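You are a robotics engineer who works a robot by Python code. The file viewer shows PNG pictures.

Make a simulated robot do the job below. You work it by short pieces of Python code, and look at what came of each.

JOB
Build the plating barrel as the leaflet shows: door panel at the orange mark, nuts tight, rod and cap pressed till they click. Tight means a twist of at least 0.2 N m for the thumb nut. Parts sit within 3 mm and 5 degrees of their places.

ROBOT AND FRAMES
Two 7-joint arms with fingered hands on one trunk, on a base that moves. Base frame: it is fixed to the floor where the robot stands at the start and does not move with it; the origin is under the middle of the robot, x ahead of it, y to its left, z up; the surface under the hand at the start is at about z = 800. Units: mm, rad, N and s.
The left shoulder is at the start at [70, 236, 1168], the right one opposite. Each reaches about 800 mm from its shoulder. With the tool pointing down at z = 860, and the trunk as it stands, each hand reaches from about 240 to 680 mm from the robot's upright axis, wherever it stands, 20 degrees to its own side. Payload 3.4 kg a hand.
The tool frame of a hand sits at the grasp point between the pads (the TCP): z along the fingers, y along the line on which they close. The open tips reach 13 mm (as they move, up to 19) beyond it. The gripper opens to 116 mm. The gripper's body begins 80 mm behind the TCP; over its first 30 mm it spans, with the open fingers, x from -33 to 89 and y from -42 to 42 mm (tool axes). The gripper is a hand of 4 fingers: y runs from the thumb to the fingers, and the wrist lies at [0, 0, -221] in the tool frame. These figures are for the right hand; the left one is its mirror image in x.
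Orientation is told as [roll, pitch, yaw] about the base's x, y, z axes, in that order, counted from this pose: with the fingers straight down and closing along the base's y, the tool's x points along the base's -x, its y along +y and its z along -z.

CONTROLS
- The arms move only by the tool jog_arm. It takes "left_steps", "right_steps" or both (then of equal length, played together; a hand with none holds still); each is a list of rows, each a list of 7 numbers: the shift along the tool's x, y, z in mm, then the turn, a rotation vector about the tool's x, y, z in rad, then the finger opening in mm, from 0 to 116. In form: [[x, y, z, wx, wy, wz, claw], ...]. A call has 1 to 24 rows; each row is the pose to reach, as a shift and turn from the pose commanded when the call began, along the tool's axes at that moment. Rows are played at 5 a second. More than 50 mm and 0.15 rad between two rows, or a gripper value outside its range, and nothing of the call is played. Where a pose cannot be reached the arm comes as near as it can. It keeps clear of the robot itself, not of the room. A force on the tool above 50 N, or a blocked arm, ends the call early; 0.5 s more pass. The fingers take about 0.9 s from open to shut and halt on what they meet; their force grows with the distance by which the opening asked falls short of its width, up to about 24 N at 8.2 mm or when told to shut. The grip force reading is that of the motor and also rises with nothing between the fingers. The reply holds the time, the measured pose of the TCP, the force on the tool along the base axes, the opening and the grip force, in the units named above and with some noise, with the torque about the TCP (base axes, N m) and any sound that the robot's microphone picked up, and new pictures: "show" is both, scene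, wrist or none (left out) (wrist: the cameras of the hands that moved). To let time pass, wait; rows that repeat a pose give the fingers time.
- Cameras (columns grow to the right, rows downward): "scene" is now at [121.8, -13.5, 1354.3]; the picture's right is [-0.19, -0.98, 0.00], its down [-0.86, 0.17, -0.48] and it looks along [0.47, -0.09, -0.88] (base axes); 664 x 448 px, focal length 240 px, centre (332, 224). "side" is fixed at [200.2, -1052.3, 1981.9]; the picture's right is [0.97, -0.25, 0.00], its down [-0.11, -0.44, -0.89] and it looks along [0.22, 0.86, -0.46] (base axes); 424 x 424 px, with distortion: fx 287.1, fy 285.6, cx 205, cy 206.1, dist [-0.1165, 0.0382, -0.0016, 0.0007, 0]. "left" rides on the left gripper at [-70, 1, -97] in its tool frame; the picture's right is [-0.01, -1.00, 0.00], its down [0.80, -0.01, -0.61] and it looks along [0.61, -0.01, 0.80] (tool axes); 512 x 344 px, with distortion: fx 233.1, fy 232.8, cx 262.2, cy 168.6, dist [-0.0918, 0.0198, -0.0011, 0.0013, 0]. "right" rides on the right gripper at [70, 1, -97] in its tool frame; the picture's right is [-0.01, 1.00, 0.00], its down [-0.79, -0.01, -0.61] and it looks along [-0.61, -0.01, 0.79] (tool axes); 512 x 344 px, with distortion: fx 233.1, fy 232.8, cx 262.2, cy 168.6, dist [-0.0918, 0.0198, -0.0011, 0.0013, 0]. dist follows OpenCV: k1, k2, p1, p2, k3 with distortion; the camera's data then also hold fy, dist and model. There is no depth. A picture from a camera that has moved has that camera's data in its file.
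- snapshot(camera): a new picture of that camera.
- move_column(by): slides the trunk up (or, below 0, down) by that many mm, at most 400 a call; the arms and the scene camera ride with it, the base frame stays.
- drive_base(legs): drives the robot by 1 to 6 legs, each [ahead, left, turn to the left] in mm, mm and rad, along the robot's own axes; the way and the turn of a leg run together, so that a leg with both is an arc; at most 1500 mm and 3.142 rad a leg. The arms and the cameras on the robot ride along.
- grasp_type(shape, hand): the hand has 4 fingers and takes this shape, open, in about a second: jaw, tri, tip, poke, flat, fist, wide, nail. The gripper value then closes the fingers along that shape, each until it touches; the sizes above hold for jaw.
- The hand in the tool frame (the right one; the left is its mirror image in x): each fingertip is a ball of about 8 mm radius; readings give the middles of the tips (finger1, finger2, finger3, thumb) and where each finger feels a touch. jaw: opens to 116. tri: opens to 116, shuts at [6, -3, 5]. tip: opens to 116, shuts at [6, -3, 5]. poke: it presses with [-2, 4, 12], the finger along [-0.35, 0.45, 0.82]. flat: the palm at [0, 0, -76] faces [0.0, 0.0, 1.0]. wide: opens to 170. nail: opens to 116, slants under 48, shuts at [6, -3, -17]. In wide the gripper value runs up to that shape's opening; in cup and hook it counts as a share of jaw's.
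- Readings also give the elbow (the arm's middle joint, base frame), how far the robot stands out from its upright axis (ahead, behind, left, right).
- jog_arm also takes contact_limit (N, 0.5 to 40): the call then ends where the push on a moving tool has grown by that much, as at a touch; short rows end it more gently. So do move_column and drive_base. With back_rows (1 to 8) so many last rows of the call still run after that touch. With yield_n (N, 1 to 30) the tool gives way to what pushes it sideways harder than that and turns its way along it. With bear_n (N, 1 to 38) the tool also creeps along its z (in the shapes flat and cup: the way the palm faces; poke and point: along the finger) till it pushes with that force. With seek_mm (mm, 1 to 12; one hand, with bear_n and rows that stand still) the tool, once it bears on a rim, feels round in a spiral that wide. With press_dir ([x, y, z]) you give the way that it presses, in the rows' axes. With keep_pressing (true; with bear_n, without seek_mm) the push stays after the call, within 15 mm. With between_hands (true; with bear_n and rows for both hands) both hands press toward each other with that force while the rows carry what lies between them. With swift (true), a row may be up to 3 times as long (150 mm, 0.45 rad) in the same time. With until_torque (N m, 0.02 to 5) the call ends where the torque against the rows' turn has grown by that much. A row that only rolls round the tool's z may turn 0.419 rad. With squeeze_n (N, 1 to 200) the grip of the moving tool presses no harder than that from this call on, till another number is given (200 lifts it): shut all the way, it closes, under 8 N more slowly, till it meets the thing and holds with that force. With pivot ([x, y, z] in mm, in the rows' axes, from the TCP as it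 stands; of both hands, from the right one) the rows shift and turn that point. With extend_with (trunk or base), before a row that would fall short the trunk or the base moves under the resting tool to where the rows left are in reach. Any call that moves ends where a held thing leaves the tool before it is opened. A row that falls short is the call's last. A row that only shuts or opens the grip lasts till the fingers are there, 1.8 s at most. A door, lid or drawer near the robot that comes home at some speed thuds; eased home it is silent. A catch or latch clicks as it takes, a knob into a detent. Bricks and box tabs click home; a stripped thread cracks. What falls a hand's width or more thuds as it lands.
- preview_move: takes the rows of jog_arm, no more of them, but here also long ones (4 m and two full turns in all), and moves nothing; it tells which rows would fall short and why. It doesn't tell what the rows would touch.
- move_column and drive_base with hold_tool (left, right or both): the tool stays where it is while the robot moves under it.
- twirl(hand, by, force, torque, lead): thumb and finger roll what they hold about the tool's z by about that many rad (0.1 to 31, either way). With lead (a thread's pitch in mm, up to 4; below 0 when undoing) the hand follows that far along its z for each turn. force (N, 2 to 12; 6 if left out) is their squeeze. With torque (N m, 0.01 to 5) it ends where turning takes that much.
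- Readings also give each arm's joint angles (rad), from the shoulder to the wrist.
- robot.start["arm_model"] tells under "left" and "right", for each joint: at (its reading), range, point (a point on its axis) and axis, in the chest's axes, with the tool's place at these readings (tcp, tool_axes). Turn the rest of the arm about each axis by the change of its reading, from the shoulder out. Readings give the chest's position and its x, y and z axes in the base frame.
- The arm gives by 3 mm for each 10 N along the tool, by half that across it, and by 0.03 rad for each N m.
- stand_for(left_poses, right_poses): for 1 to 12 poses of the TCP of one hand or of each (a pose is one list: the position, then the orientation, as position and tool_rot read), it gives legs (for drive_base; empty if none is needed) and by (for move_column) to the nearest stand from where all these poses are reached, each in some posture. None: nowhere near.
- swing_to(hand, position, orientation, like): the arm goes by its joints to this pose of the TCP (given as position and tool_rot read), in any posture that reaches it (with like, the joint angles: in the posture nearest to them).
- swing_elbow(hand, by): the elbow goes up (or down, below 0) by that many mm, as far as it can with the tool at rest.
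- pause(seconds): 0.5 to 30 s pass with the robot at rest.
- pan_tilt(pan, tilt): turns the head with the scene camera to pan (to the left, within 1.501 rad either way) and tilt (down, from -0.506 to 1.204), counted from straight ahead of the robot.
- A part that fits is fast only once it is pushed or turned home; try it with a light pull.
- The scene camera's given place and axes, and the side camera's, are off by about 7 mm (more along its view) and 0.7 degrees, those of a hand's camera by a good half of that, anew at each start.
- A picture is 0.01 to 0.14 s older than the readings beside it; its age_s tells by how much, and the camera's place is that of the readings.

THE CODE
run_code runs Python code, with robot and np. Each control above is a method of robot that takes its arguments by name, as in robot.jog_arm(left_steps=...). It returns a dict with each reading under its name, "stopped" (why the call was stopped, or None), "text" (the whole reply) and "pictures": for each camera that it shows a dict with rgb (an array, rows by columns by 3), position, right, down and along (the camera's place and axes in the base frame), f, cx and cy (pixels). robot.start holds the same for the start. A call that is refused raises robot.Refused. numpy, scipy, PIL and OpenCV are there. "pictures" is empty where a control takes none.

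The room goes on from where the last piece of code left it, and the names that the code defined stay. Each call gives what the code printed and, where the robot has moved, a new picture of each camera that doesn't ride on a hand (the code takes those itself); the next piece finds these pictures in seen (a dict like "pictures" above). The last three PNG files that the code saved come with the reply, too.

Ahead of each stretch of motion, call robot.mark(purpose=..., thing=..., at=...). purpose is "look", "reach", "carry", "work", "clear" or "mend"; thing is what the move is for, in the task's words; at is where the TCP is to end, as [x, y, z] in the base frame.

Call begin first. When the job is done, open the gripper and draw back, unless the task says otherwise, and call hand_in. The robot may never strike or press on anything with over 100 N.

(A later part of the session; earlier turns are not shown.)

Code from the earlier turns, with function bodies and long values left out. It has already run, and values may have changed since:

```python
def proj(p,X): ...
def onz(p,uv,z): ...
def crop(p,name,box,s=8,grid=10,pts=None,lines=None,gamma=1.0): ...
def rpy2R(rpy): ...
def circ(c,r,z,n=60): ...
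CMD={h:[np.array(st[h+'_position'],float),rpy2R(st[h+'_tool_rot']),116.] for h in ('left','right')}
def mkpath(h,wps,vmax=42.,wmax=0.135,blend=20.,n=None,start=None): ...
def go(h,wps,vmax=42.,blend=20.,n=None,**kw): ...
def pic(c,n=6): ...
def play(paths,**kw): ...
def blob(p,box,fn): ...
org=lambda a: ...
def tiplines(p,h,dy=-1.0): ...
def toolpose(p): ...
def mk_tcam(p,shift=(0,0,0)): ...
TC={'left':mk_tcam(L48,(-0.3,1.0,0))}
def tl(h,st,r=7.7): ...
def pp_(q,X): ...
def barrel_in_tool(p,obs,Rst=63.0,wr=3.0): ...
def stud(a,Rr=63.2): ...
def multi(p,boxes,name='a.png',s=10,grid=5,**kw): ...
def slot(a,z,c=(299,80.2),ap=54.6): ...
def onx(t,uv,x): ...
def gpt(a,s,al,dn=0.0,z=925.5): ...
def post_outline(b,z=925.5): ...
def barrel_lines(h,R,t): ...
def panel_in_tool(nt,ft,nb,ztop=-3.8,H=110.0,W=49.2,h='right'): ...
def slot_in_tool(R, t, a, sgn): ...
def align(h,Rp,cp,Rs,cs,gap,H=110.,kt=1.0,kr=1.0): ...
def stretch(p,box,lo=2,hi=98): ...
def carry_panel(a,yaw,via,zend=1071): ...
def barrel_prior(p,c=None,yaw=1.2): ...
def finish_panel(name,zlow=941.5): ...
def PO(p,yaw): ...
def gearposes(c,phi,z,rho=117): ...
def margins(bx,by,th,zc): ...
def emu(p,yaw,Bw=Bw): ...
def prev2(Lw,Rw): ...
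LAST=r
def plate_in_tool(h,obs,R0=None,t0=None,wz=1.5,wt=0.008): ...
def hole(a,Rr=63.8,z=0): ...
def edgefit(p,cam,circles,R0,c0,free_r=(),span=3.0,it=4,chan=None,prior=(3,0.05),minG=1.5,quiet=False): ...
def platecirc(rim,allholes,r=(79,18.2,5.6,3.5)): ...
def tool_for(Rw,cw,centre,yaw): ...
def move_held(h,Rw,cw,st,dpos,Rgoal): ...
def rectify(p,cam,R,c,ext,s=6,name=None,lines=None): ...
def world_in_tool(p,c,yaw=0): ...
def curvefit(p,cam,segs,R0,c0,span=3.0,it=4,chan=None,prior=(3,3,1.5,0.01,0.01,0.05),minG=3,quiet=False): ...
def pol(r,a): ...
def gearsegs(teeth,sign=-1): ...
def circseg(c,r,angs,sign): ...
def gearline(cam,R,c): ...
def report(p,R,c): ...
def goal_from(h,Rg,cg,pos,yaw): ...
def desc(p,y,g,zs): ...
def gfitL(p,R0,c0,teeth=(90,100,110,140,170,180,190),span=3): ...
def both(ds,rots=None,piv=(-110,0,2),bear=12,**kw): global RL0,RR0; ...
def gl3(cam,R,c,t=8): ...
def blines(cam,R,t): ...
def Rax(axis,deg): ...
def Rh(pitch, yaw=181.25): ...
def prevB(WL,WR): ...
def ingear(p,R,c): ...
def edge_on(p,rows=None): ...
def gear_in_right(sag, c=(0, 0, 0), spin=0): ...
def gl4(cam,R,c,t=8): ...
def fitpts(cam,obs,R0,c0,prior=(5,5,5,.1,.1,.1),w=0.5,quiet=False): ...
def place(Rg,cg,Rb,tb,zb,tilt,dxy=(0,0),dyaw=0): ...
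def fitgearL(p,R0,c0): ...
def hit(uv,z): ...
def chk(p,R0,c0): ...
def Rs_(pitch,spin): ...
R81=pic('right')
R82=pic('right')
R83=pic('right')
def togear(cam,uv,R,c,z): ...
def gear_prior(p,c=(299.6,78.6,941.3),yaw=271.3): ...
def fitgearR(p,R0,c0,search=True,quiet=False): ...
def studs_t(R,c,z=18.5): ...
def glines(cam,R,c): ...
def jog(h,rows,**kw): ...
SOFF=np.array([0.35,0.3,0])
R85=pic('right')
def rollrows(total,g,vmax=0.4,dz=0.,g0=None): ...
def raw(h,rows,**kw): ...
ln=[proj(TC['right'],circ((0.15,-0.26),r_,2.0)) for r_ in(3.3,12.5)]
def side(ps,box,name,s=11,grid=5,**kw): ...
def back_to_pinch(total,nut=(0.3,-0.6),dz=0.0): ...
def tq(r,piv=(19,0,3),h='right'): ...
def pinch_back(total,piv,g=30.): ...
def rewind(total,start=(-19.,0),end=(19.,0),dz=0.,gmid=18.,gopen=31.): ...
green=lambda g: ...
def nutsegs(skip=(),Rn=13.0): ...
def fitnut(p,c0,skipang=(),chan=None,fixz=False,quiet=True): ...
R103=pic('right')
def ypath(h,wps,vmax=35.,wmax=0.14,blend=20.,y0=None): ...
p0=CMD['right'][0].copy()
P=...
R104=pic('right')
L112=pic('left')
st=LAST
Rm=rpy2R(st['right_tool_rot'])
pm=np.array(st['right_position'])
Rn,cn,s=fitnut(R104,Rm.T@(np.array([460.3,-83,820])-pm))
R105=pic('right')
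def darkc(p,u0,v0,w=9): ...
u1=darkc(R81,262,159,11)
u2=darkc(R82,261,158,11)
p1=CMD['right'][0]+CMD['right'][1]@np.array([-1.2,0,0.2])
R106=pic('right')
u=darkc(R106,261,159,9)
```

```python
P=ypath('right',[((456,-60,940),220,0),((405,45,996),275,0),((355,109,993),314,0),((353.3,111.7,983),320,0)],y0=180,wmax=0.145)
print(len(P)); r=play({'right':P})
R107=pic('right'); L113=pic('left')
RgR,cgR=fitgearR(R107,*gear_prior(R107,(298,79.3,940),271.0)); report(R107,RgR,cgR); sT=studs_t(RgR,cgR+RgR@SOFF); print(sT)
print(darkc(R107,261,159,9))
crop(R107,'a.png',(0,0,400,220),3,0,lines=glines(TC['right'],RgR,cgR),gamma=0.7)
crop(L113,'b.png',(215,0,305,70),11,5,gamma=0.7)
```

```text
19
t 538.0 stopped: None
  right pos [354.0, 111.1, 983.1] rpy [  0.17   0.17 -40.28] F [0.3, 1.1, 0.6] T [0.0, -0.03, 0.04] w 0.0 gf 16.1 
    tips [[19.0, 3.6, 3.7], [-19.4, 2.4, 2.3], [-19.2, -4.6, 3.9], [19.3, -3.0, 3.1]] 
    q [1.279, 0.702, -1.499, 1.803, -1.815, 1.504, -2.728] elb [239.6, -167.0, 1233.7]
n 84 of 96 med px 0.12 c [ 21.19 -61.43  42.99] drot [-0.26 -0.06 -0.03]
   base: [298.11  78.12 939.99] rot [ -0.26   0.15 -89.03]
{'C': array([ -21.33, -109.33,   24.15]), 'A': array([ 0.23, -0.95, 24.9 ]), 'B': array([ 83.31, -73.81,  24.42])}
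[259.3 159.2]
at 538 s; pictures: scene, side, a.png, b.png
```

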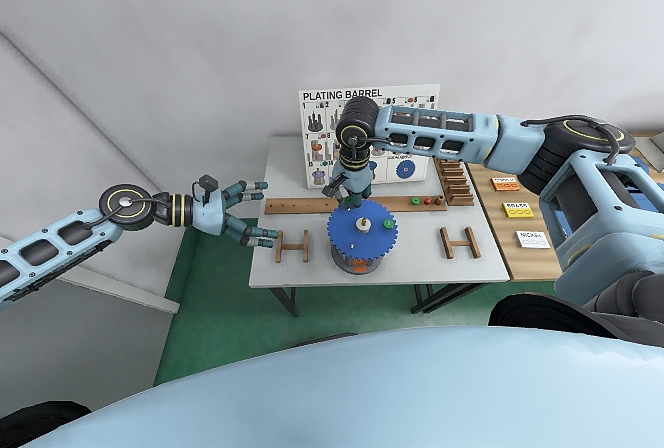

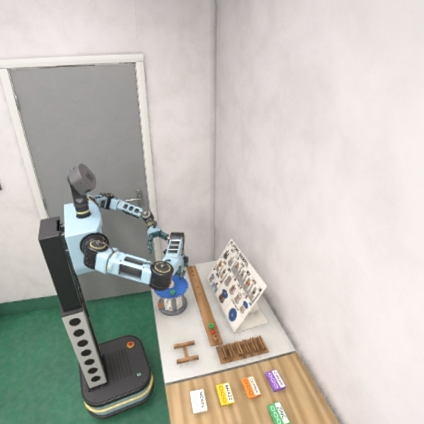

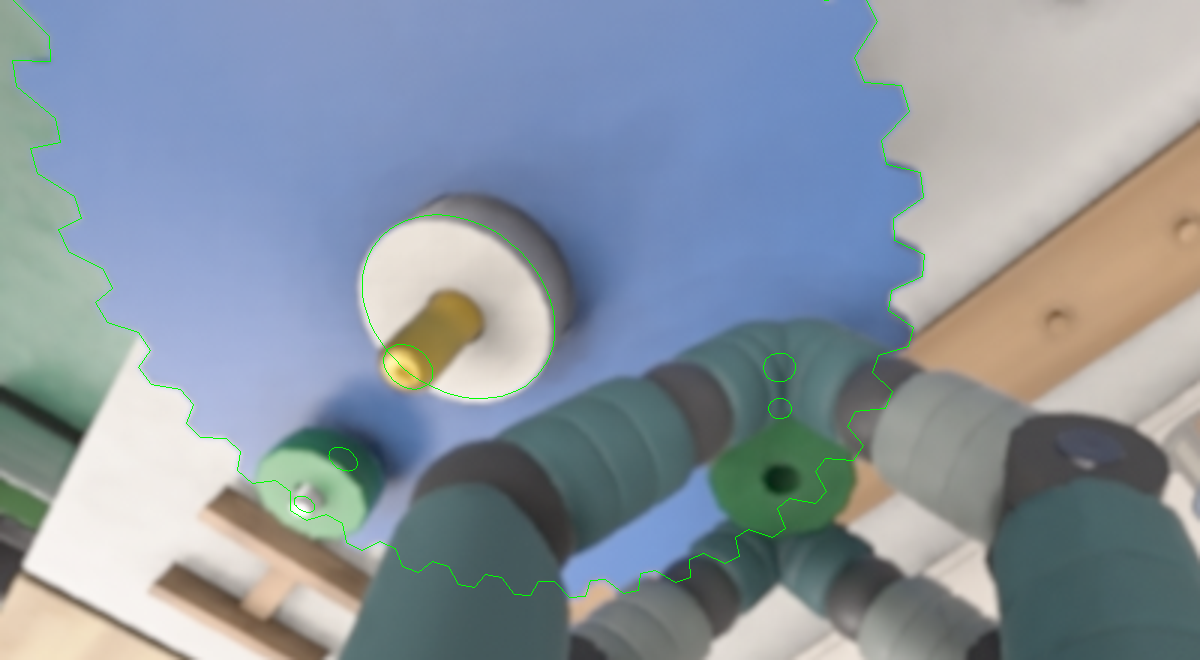

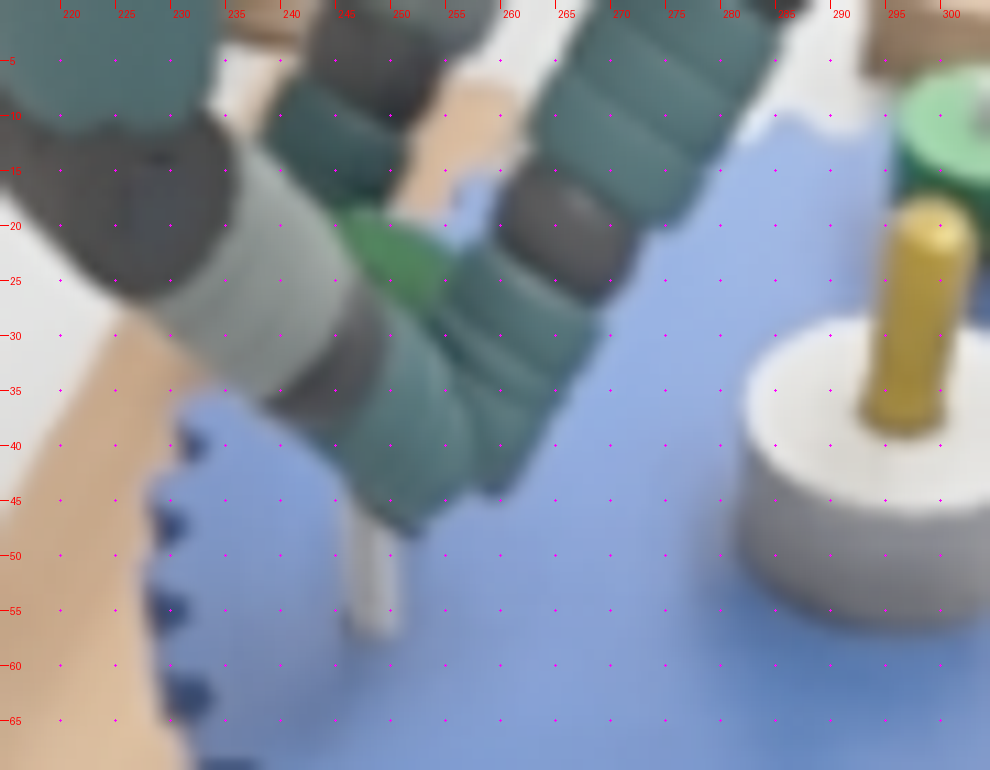

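```python
zs=[2.5,5,7,9,11,13,15.5,18,20,21.5,23,24.2,25.4,26.5]
r=jog('right',[[0.1,-0.5,z,0,0,0,0] for z in zs],contact_limit=2)
R108=pic('right')
RgR,cgR=fitgearR(R108,*gear_prior(R108,(298.1,78.3,940),271.0)); report(R108,RgR,cgR); print(studs_t(RgR,cgR+RgR@SOFF))
side([R85,R108],(228,125,294,190),'a.png',gamma=0.55,lines=ln)
```

```text
t 541.5 stopped: stopped in row 14 (right hand): the force on the tool changed by as much as was asked; the commanded pose now lies on the row's line, as far along as the tool got
  right pos [353.8, 111.4, 957.7] rpy [  0.17   0.17 -40.28] F [0.3, -0.4, 0.3] T [0.01, 0.0, 0.02] w 0.0 gf 17.1 
    tips [[18.9, 4.5, 4.9], [-19.4, 2.4, 2.3], [-19.2, -4.6, 3.9], [18.0, -2.2, 3.1]] 
    q [1.239, 0.693, -1.525, 1.775, -1.855, 1.457, -2.735] elb [235.8, -171.4, 1223.4]
  + stopped in row 14 (right hand) : the force on the tool changed by as much as was asked; the commanded pose now lies on the row's line, as far along as the tool got
n 46 of 64 med px 0.16 c [ 21.44 -60.4   16.58] drot [-0.05  0.12 -0.26]
   base: [298.39  79.25 941.  ] rot [  0.06   0.13 -89.26]
{'C': array([ -20.87, -108.57,   -2.05]), 'A': array([ 0.25, -0.1 , -1.82]), 'B': array([ 83.63, -72.63,  -1.88])}
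at 541 s; pictures: scene, side, a.png
```

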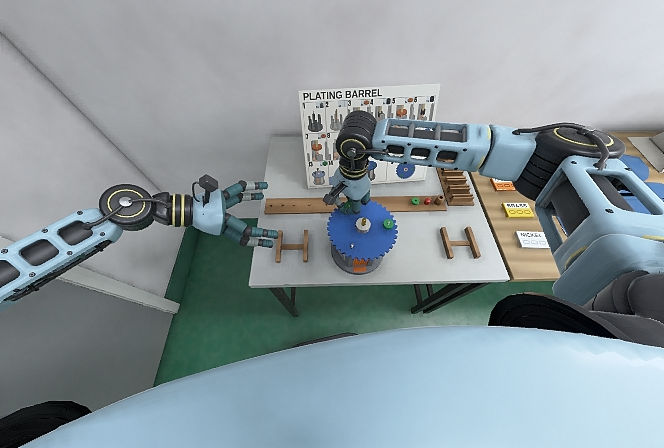

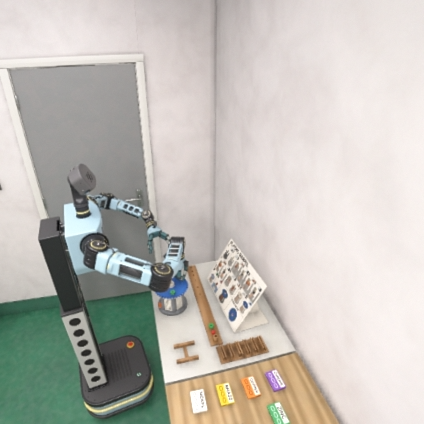

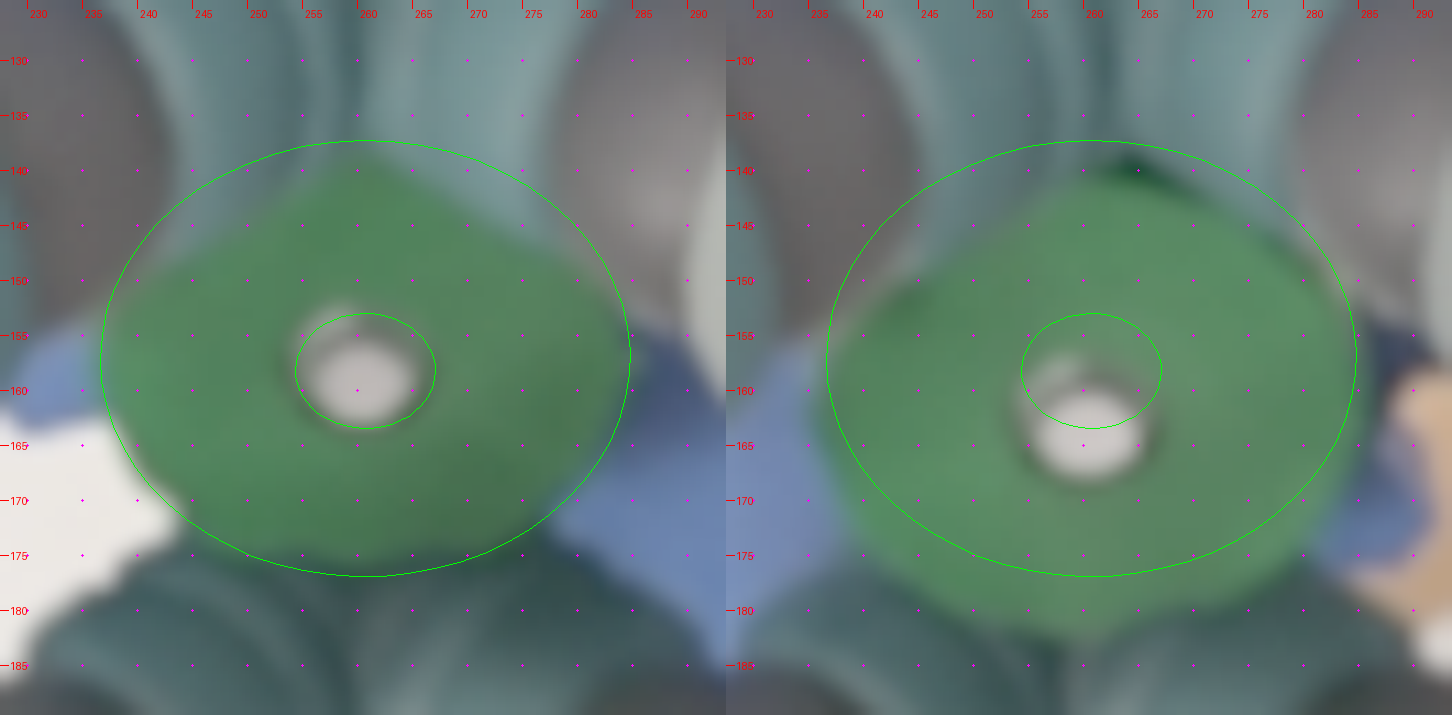

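```python
robot.mark(purpose='work',thing='green thumb nut',at=[353.8,111.4,957.])
def cage_back(total,dz=0.):
    rows=[[0,0,dz,0,0,0,16.]]+[[0,0,dz]+x[3:] for x in rollrows(-total,16)]
    rows[-1][6]=11.; rows.append(rows[-1][:6]+[0.]); return raw('right',rows)
r=raw('right',rollrows(5.4,0),until_torque=0.2); R109=pic('right')
side([R108,R109],(228,125,294,190),'a.png',gamma=0.55,lines=ln)
```

```text
t 545.4 stopped: None
  right pos [353.9, 110.5, 958.7] rpy [ 0.   -0.34 10.6 ] F [-1.0, 0.2, 1.1] T [0.03, 0.01, -0.01] w 0.0 gf 16.7 
    tips [[18.9, 4.5, 4.9], [-19.4, 2.4, 2.3], [-19.7, -4.9, 4.2], [18.7, -2.0, 3.1]] 
    q [0.792, 0.574, -0.981, 1.78, -2.185, 1.768, 2.512] elb [199.5, -152.6, 1136.2]
at 545 s; pictures: scene, side, a.png
```

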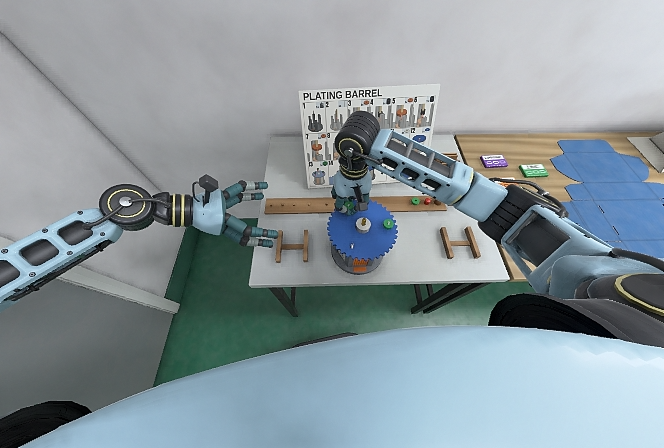

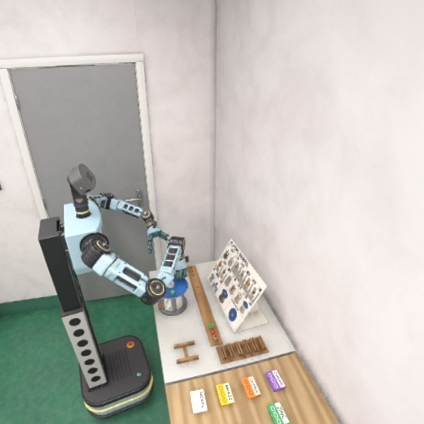

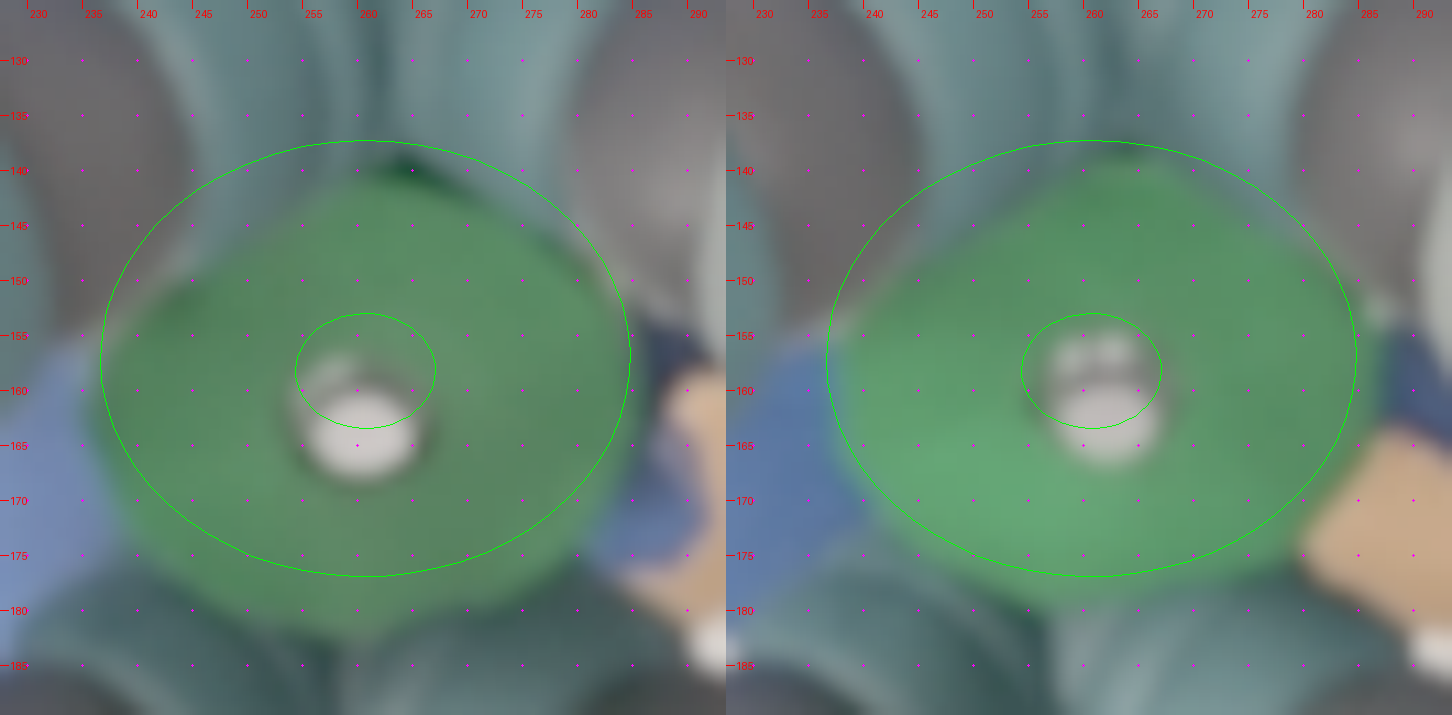

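```python
PS=[]; tot=5.4
for k in range(3):
    j7=LAST['right_joint angles'][6]
    r=cage_back(5.3,dz=0.4 if k<2 else 0.)
    r=raw('right',rollrows(5.3,0),until_torque=0.2); tot+=5.3
    PS.append(pic('right'))
    if r['stopped'] or r['right_joint angles'][5]>1.93: break
print(tot)
side(PS,(232,130,290,186),'a.png',s=8,gamma=0.55,lines=ln)
```

```text
t 550.4 stopped: None
  right pos [353.0, 111.7, 956.0] rpy [  0.    -0.11 -45.84] F [-1.5, 2.1, 0.3] T [-0.02, -0.02, 0.03] w 4.5 gf 2.4 
    tips [[19.3, 7.0, 2.3], [-18.9, 5.2, 3.8], [-19.0, -5.8, 4.0], [18.1, -8.0, 3.6]] 
    q [1.244, 0.695, -1.534, 1.777, -1.857, 1.452, -2.637] elb [236.3, -168.0, 1221.3]
  + right_touch : [[14.1, 3.7, 2.1], None, None, [13.3, -3.0, 2.9]]
t 554.5 stopped: None
  right pos [355.3, 110.6, 957.3] rpy [ 0.    0.17 10.66] F [0.3, 0.4, -0.5] T [0.03, -0.01, 0.05] w 0.0 gf 16.5 
    tips [[19.0, 2.1, 1.7], [-19.2, 3.4, 3.3], [-18.8, -3.1, 4.2], [18.1, -5.4, 2.4]] 
    q [0.789, 0.572, -0.974, 1.773, -2.183, 1.77, 2.503] elb [198.4, -152.1, 1137.1]
t 560.1 stopped: stopped in row 17 (right hand): the held thing left the tool; the commanded pose is now the measured one
  right pos [353.7, 110.7, 957.3] rpy [  0.11  -0.17 -45.84] F [1.1, 0.0, 0.0] T [-0.01, 0.02, 0.02] w 0.0 gf 24.3 
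    tips [[18.9, 6.0, 4.5], [-19.4, 1.3, 2.8], [-19.4, -5.8, 1.6], [18.5, -4.4, 3.2]] 
    q [1.243, 0.695, -1.532, 1.775, -1.859, 1.452, -2.639] elb [236.0, -167.5, 1221.5]
  + stopped in row 17 (right hand) : the held thing left the tool; the commanded pose is now the measured one
t 563.7 stopped: None
  right pos [353.5, 110.8, 957.3] rpy [-0.17  0.11 10.31] F [0.1, 0.0, -1.1] T [0.02, 0.0, 0.01] w 0.0 gf 17.1 
    tips [[19.0, 4.1, 4.2], [-19.3, 2.4, 3.0], [-19.3, -5.2, 2.4], [19.3, -0.8, 2.9]] 
    q [0.801, 0.576, -0.991, 1.77, -2.175, 1.761, 2.517] elb [200.3, -155.2, 1139.6]
t 569.1 stopped: None
  right pos [353.2, 110.8, 956.8] rpy [  0.34  -0.11 -45.95] F [0.9, -1.0, 0.0] T [0.01, 0.0, 0.01] w 0.0 gf 16.6 
    tips [[18.9, 4.9, 4.1], [-18.6, 5.1, 2.1], [-19.3, -1.6, 1.1], [19.5, -4.5, 2.5]] 
    q [1.248, 0.698, -1.539, 1.78, -1.855, 1.445, -2.634] elb [235.2, -171.8, 1226.4]
t 572.7 stopped: None
  right pos [355.2, 110.7, 957.7] rpy [-0.34 -0.23 10.43] F [-1.2, -0.6, 1.3] T [-0.07, 0.0, 0.04] w 0.0 gf 16.9 
    tips [[18.9, 4.9, 4.1], [-19.3, 5.2, 1.9], [-18.5, -1.1, 2.1], [19.5, -4.5, 2.5]] 
    q [0.812, 0.581, -1.007, 1.773, -2.173, 1.756, 2.524] elb [202.8, -150.6, 1138.9]
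21.3
at 573 s; pictures: scene, side, a.png
```

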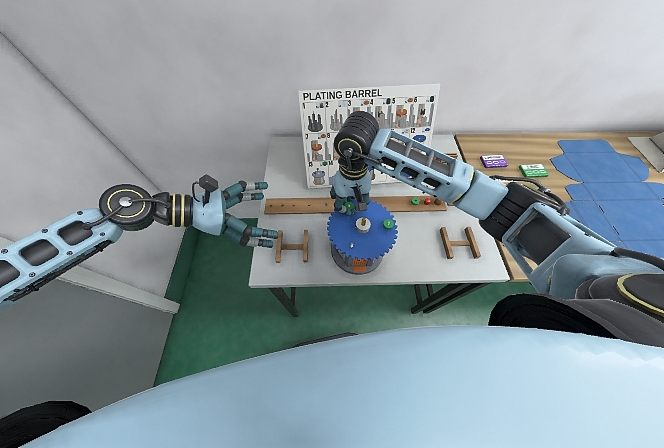

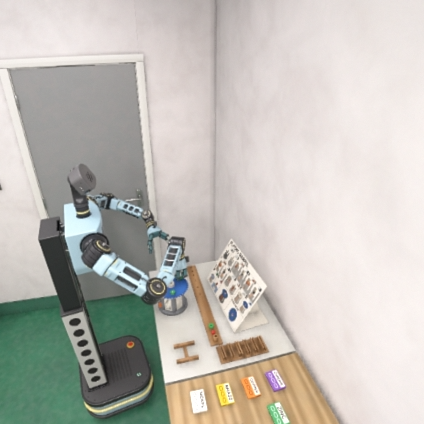

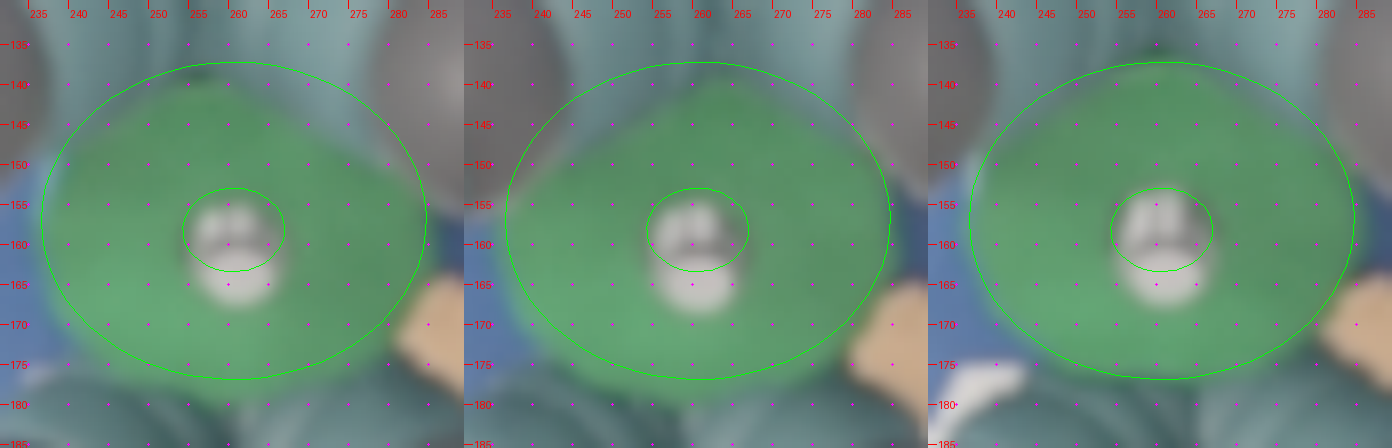

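```python
r=cage_back(5.5,dz=0.4)
th=np.cumsum([0.2]+[0.4]*10+[0.3,0.22]+[0.15]*7); print(th[-1])
r=raw('right',[[0,0,0,0,0,float(t),0.] for t in th],until_torque=0.26); tq(r,(0,0,3))
R110=pic('right')
side([PS[-1],R110],(228,125,294,190),'a.png',gamma=0.55,lines=ln)
```

```text
t 577.9 stopped: None
  right pos [355.0, 111.4, 956.5] rpy [  0.34  -0.17 -34.38] F [-0.1, -0.8, 0.9] T [-0.03, 0.01, 0.0] w 0.0 gf 13.4 
    tips [[18.6, 4.0, 3.3], [-19.2, 4.8, 4.1], [-18.5, -4.9, 4.4], [18.6, -4.7, 3.9]] 
    q [1.264, 0.696, -1.559, 1.778, -1.847, 1.433, -2.833] elb [236.1, -170.2, 1229.8]
5.770000000000001
t 582.5 stopped: None
  right pos [355.0, 110.9, 956.9] rpy [ 0.    0.   -4.93] F [1.8, 0.8, 0.8] T [-0.03, -0.05, 0.02] w 0.0 gf 16.4 
    tips [[18.6, 4.0, 3.3], [-19.2, 4.8, 4.1], [-19.2, -4.1, 4.6], [18.8, -3.9, 3.3]] 
    q [0.784, 0.569, -0.969, 1.775, -2.19, 1.773, 2.777] elb [201.2, -150.7, 1136.3]
   torque about the nut [-0.03 -0.04  0.02] F [1.8 0.8 0.8]
at 583 s; pictures: scene, side, a.png
```

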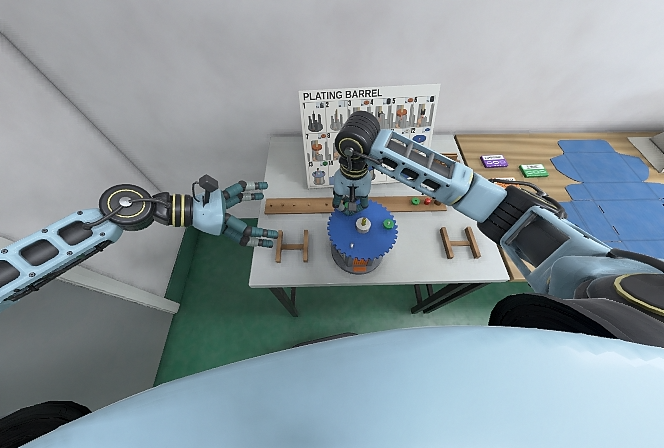

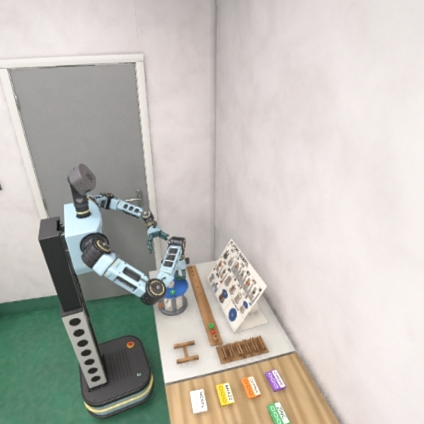

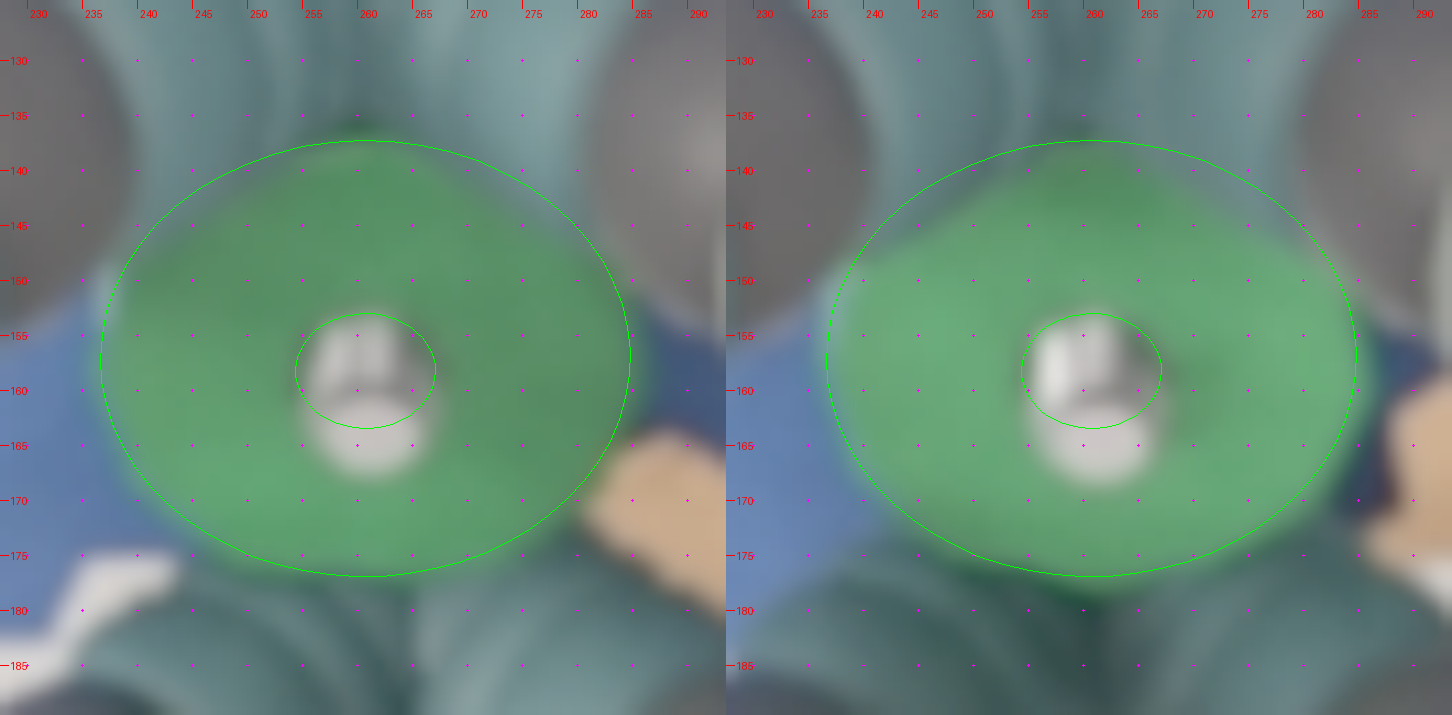

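```python
rows=rewind(5.3,(0.,0.),(-19.,0.),dz=-0.3,gmid=16.)
rows+=[rows[-1][:6]+[g] for g in(22.,0.,0.)]
print(len(rows))
r=raw('right',rows); tq(r,(-19,0,3))
R111=pic('right')
RgR,cgR=fitgearR(R111,*gear_prior(R111,(298.5,79,940.5),271.0)); report(R111,RgR,cgR); sT=studs_t(RgR,cgR+RgR@SOFF); print(sT)
R112=R111
if abs(sT['A'][0]+19)<2 and abs(sT['A'][1])<2 and r['right_grasp_force']>15:
    r=raw('right',[[0,0,0,0,0,0.14*(i+1),0.] for i in range(24)],pivot=[-19.,0.,0.],until_torque=0.23); tq(r,(-19,0,3))
    R112=pic('right')
side([R103,R111,R112],(228,145,296,215),'a.png',s=7,gamma=0.6)
```

```text
21
t 593.1 stopped: None
  right pos [344.8, 126.7, 955.8] rpy [  0.06  -0.17 -61.31] F [0.1, -0.4, -0.4] T [0.01, 0.04, 0.04] w 20.5 gf 23.8 
    tips [[18.8, 2.6, -2.6], [-18.9, 16.6, 4.0], [-18.9, -17.2, 3.3], [19.4, -9.2, -0.5]] 
    q [1.237, 0.651, -1.532, 1.777, -1.869, 1.464, -2.323] elb [240.3, -160.5, 1219.1]
  + left_mean force : [-0.03, -0.01, 0.08]
  + right_mean force : [0.49, 0.42, -1.56]
  + right_touch : [None, [-18.6, 12.2, 4.0], [-17.8, -13.2, 2.6], None]
   torque about the nut [-0.02  0.03  0.03] F [ 0.49  0.42 -1.56]
n 136 of 152 med px 0.18 c [-18.83 -63.87  15.55] drot [-0.15 -0.32 -0.74]
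   base: [297.85  79.48 940.25] rot [ -0.37  -0.13 -89.74]
{'C': array([-75.37, -94.04,  -3.17]), 'A': array([-17.53,   0.11,  -2.57]), 'B': array([ 35.09, -97.06,  -3.12])}
t 596.7 stopped: stopped in row 13 (right hand): the torque grew by the amount asked; the commanded pose is now the measured one
  right pos [372.1, 117.6, 955.8] rpy [  -0.17    0.11 -157.85] F [-1.3, -1.2, -2.0] T [0.0, -0.04, 0.21] w 20.5 gf 24.3 
    tips [[18.8, 2.6, -2.6], [-18.9, 16.6, 4.0], [-18.9, -17.2, 3.3], [19.4, -9.2, -0.5]] 
    q [1.136, 0.639, -1.382, 1.684, -1.923, 1.527, -0.757] elb [233.2, -158.0, 1199.9]
  + right_touch : [None, [-19.6, 14.0, 3.6], [-16.4, -13.5, 2.9], None]
  + stopped in row 13 (right hand) : the torque grew by the amount asked; the commanded pose is now the measured one
   torque about the nut [-0.01 -0.01  0.2 ] F [-1.3 -1.2 -2. ]
at 597 s; pictures: scene, side, a.png
```

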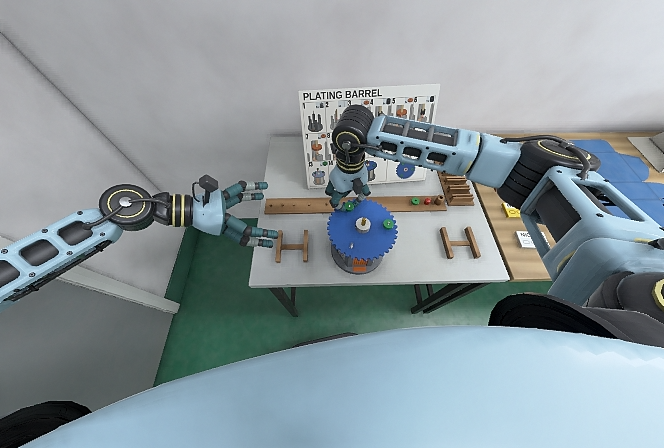

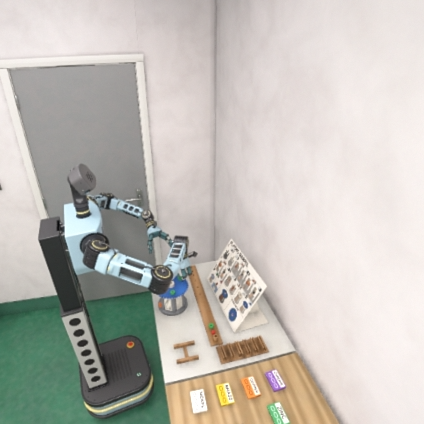

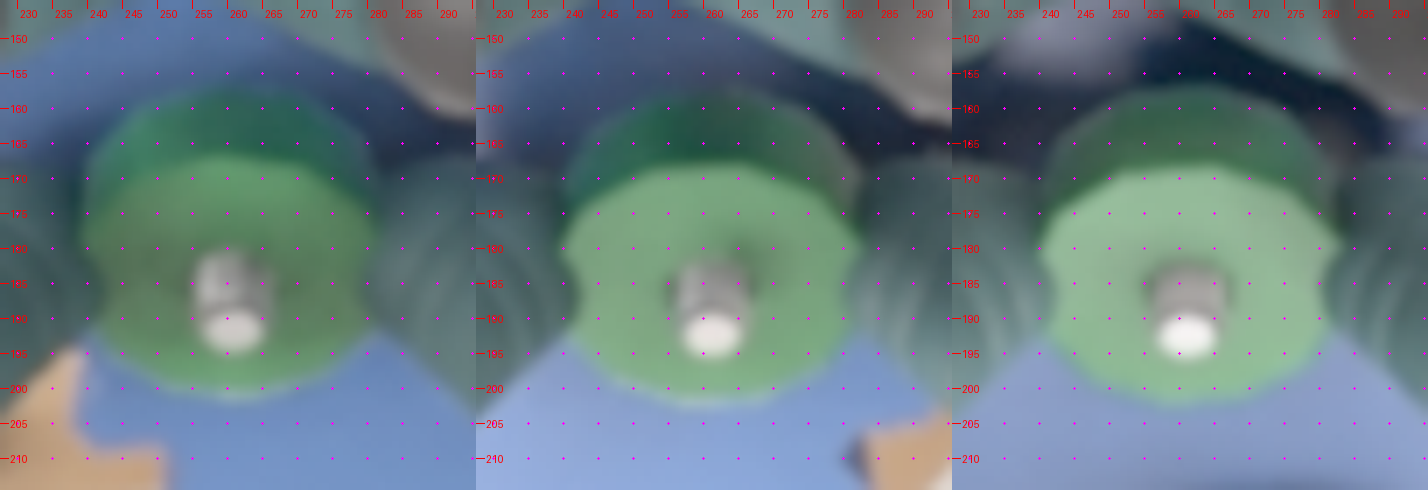

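```python
r=raw('right',[[0,0,0,0,0,0.05*(i+1),0.] for i in range(3)],pivot=[-19.,0.,0.]); tq(r,(-19,0,3))
R113=pic('right')
RgR,cgR=fitgearR(R113,*gear_prior(R113,(298,79.3,940.5),270.3)); report(R113,RgR,cgR)
side([R112,R113],(228,145,296,215),'a.png',s=9,gamma=0.6)
```

```text
t 599.7 stopped: None
  right pos [373.3, 114.7, 956.2] rpy [  -0.23   -0.06 -166.39] F [0.0, 0.3, -0.3] T [0.02, -0.04, 0.3] w 20.5 gf 23.2 
    tips [[18.8, 2.6, -2.6], [-18.9, 16.6, 4.0], [-19.5, -17.3, 4.1], [19.4, -9.2, -0.5]] 
    q [1.126, 0.644, -1.368, 1.684, -1.929, 1.532, -0.618] elb [231.1, -157.6, 1199.6]
  + right_touch : [None, [-19.2, 13.5, 3.8], [-18.4, -13.4, 3.3], None]
   torque about the nut [ 0.02 -0.03  0.31] F [ 0.   0.3 -0.3]
Traceback (most recent call last):
  File "code254", line 3, in <module>
    RgR,cgR=fitgearR(R113,*gear_prior(R113,(298,79.3,940.5),270.3)); report(R113,RgR,cgR)
            ~~~~~~~~^^^^^^^^^^^^^^^^^^^^^^^^^^^^^^^^^^^^^^^^^^^^^^^
  File "code226", line 14, in fitgearR
    c=c0+[dx,dy,dz]; a=proj(cam,(M-1.2*N)@R0.T+c); b=proj(cam,(M+1.2*N)@R0.T+c)
                                ~~~~~~~~~^~~~~
ValueError: matmul: Input operand 1 has a mismatch in its core dimension 0, with gufunc signature (n?,k),(k,m?)->(n?,m?) (size 3 is different from 0)
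at 600 s; pictures: scene, side
```

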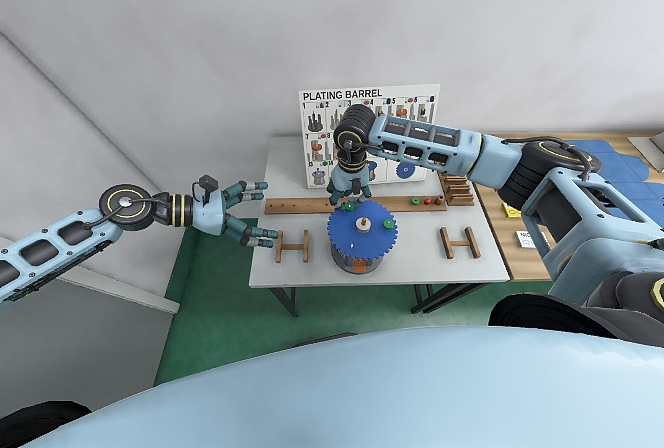

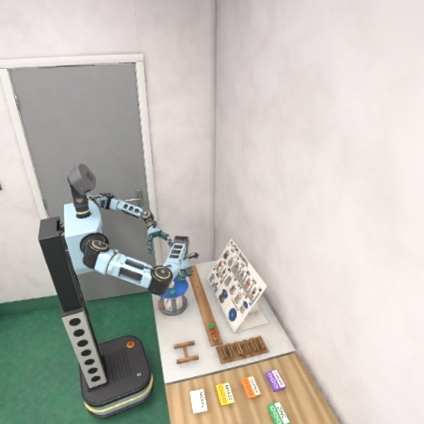

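```python
robot.mark(purpose='reach',thing='green thumb nut',at=[460.4,-126.,823.3])
r=raw('right',[[0,0,-0.5,0,0,0,31.]])
p0=CMD['right'][0].copy()
P=ypath('right',[(p0+[1,0,32],195,31),((410,45,990),215,24),((452,-105,925),258,20),((460.4,-126,866),270,20)],y0=193.6,wmax=0.145,vmax=38)
print(len(P))
r=play({'right':P})
R114=pic('right'); L114=pic('left')
u=darkc(R114,261,122,9); print(u,onz(TC['right'],u,LAST['right_position'][2]-821.5))
crop(R114,'a.png',(170,50,350,220),7,10,gamma=0.8)
crop(L114,'b.png',(220,0,370,90),8,5,gamma=0.8)
```

```text
t 601.0 stopped: None
  right pos [373.3, 115.8, 957.9] rpy [  -0.17    0.   -166.96] F [0.2, -0.8, 0.4] T [-0.03, 0.02, 0.04] w 31.9 gf 0.2 
    tips [[18.9, 23.0, 5.0], [-19.4, 23.8, 4.9], [-19.5, -24.0, 5.5], [19.0, -23.3, 4.0]] 
    q [1.126, 0.642, -1.367, 1.684, -1.929, 1.536, -0.609] elb [231.2, -156.7, 1196.5]
12
t 604.6 stopped: None
  right pos [457.2, -127.5, 864.5] rpy [  0.     0.23 -89.95] F [-0.1, -0.3, 0.7] T [-0.02, 0.0, 0.0] w 20.2 gf 0.1 
    tips [[19.1, 18.2, 5.3], [-18.9, 18.6, 5.3], [-18.7, -19.1, 4.9], [19.7, -19.0, 4.3]] 
    q [1.025, 0.929, -1.4, 1.196, -1.775, 1.201, -2.684] elb [187.8, -229.1, 1202.4]
[263.32 119.65] [[ 2.57  1.6  43.  ]]
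at 605 s; pictures: scene, side, a.png, b.png
```

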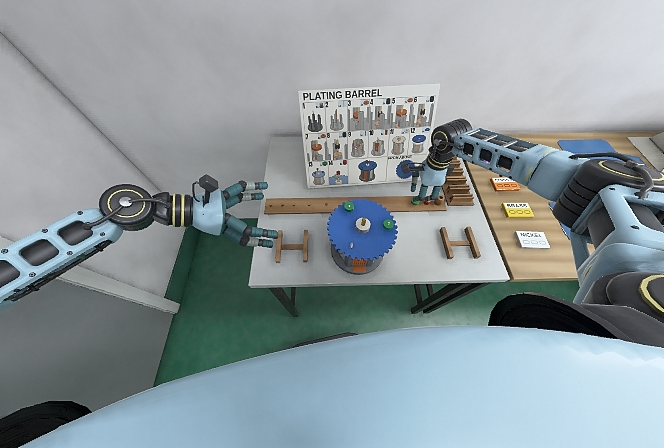

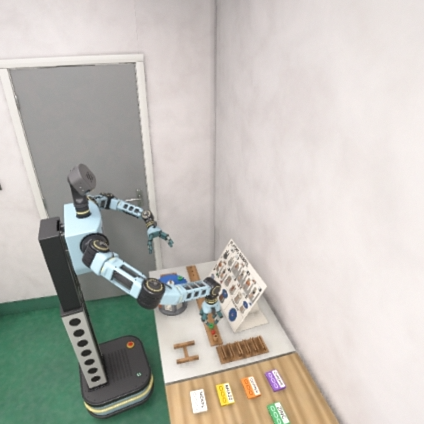

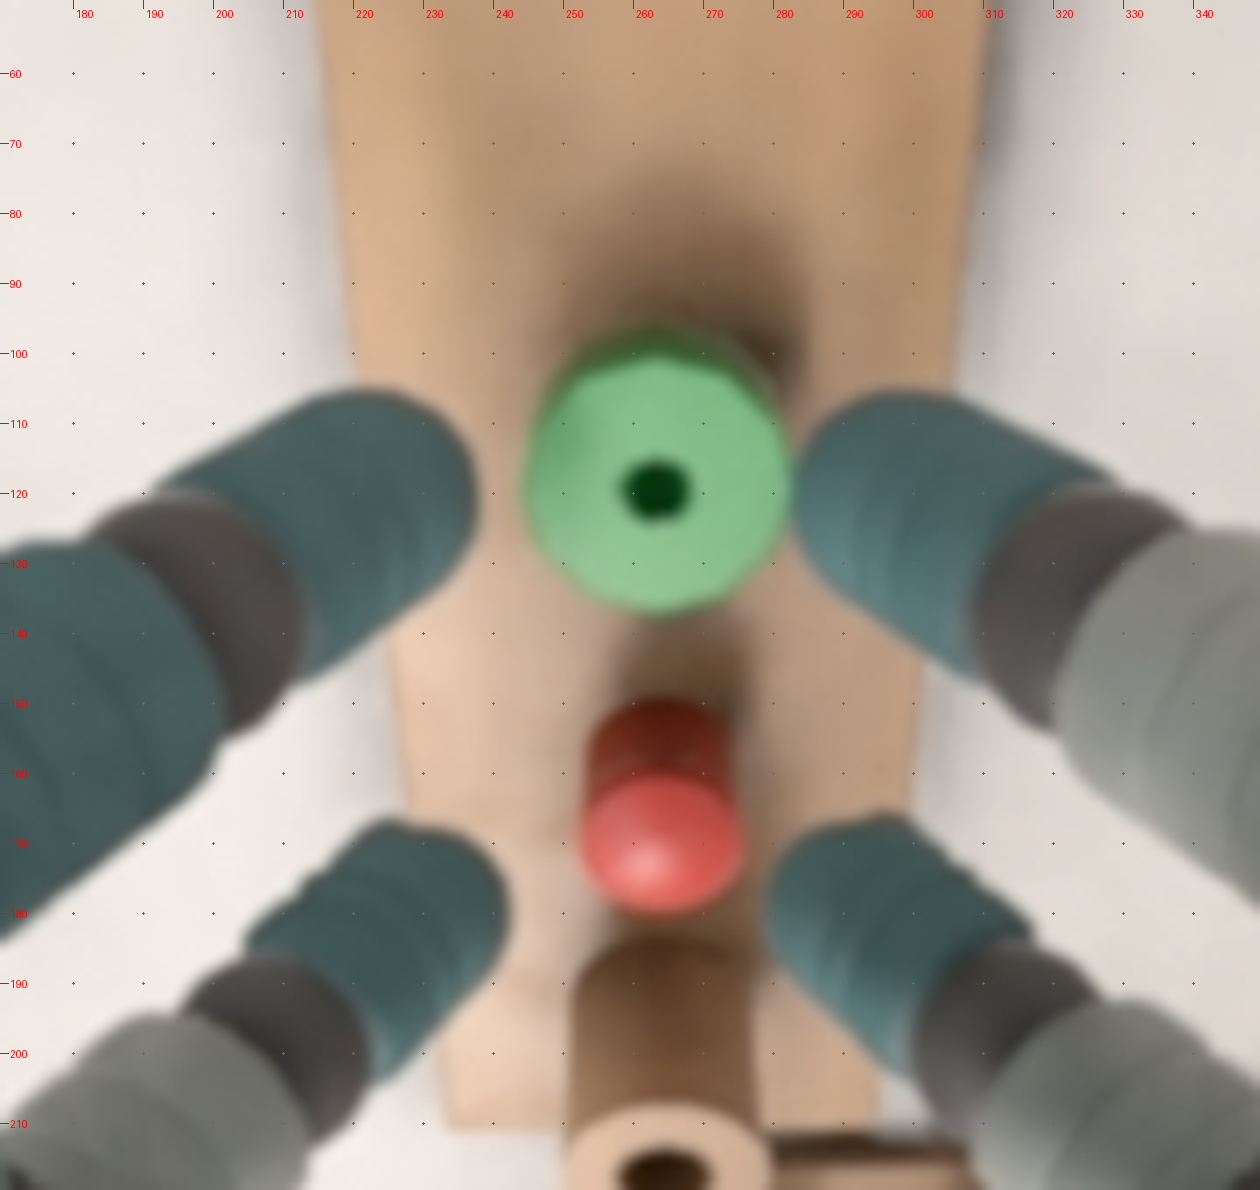

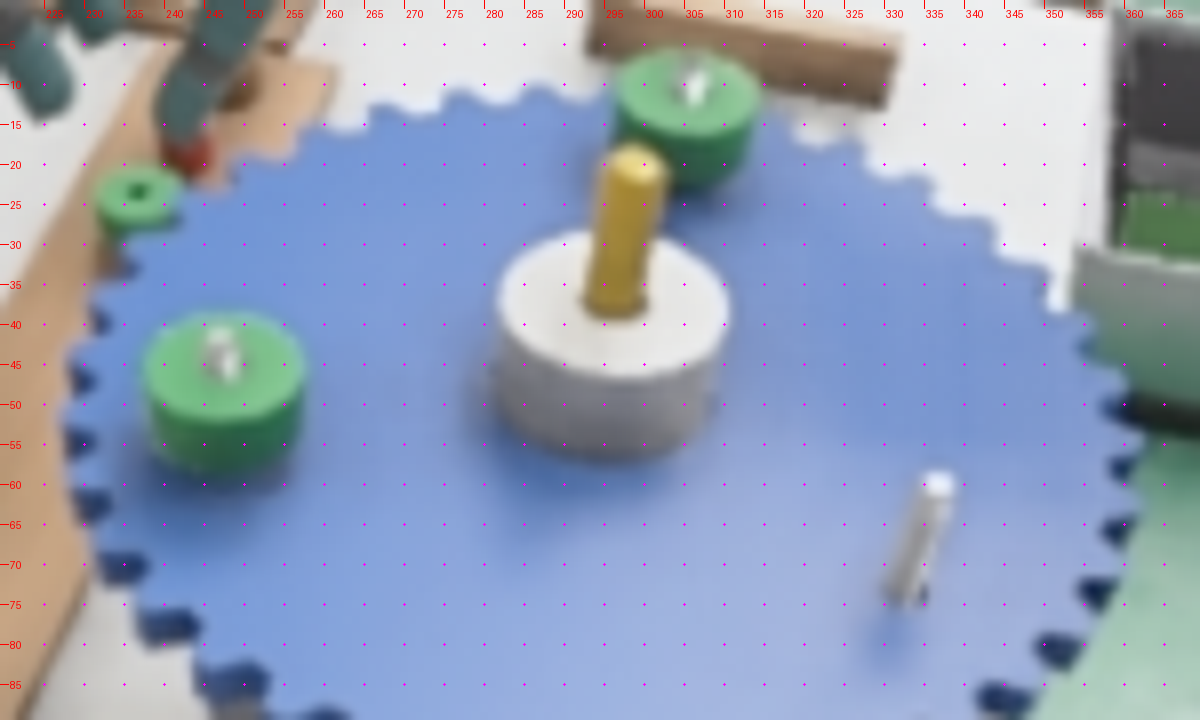

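```python
p1=CMD['right'][0]+CMD['right'][1]@np.array([1.8,1.5,41.6])
r=go('right',[(p1,None,18)],vmax=14,contact_limit=3)
R115=pic('right')
u=darkc(R115,261,159,11); print(u,onz(TC['right'],u,1.5))
crop(R115,'a.png',(205,110,315,240),8,10,gamma=0.7,lines=[proj(TC['right'],circ((0.15,0),13,1.5))])
```

```text
t 606.9 stopped: None
  right pos [460.6, -124.5, 823.1] rpy [ -0.11   0.23 -89.95] F [-0.2, 0.4, -1.1] T [-0.02, 0.01, 0.03] w 17.9 gf 0.1 
    tips [[18.9, 17.7, 4.4], [-18.1, 17.8, 5.1], [-18.9, -17.1, 5.7], [17.6, -18.0, 5.2]] 
    q [0.974, 0.824, -1.41, 1.03, -1.775, 1.121, -2.742] elb [197.6, -206.2, 1181.6]
  cmd [ 461.9 -124.2  824.4] [  0.   0. -90.] err [-1.3 -0.3 -1.3] [0.23 0.11 0.05]
[257.92 160.87] [[-1.1  -1.73  1.5 ]]
at 607 s; pictures: scene, side, a.png
```

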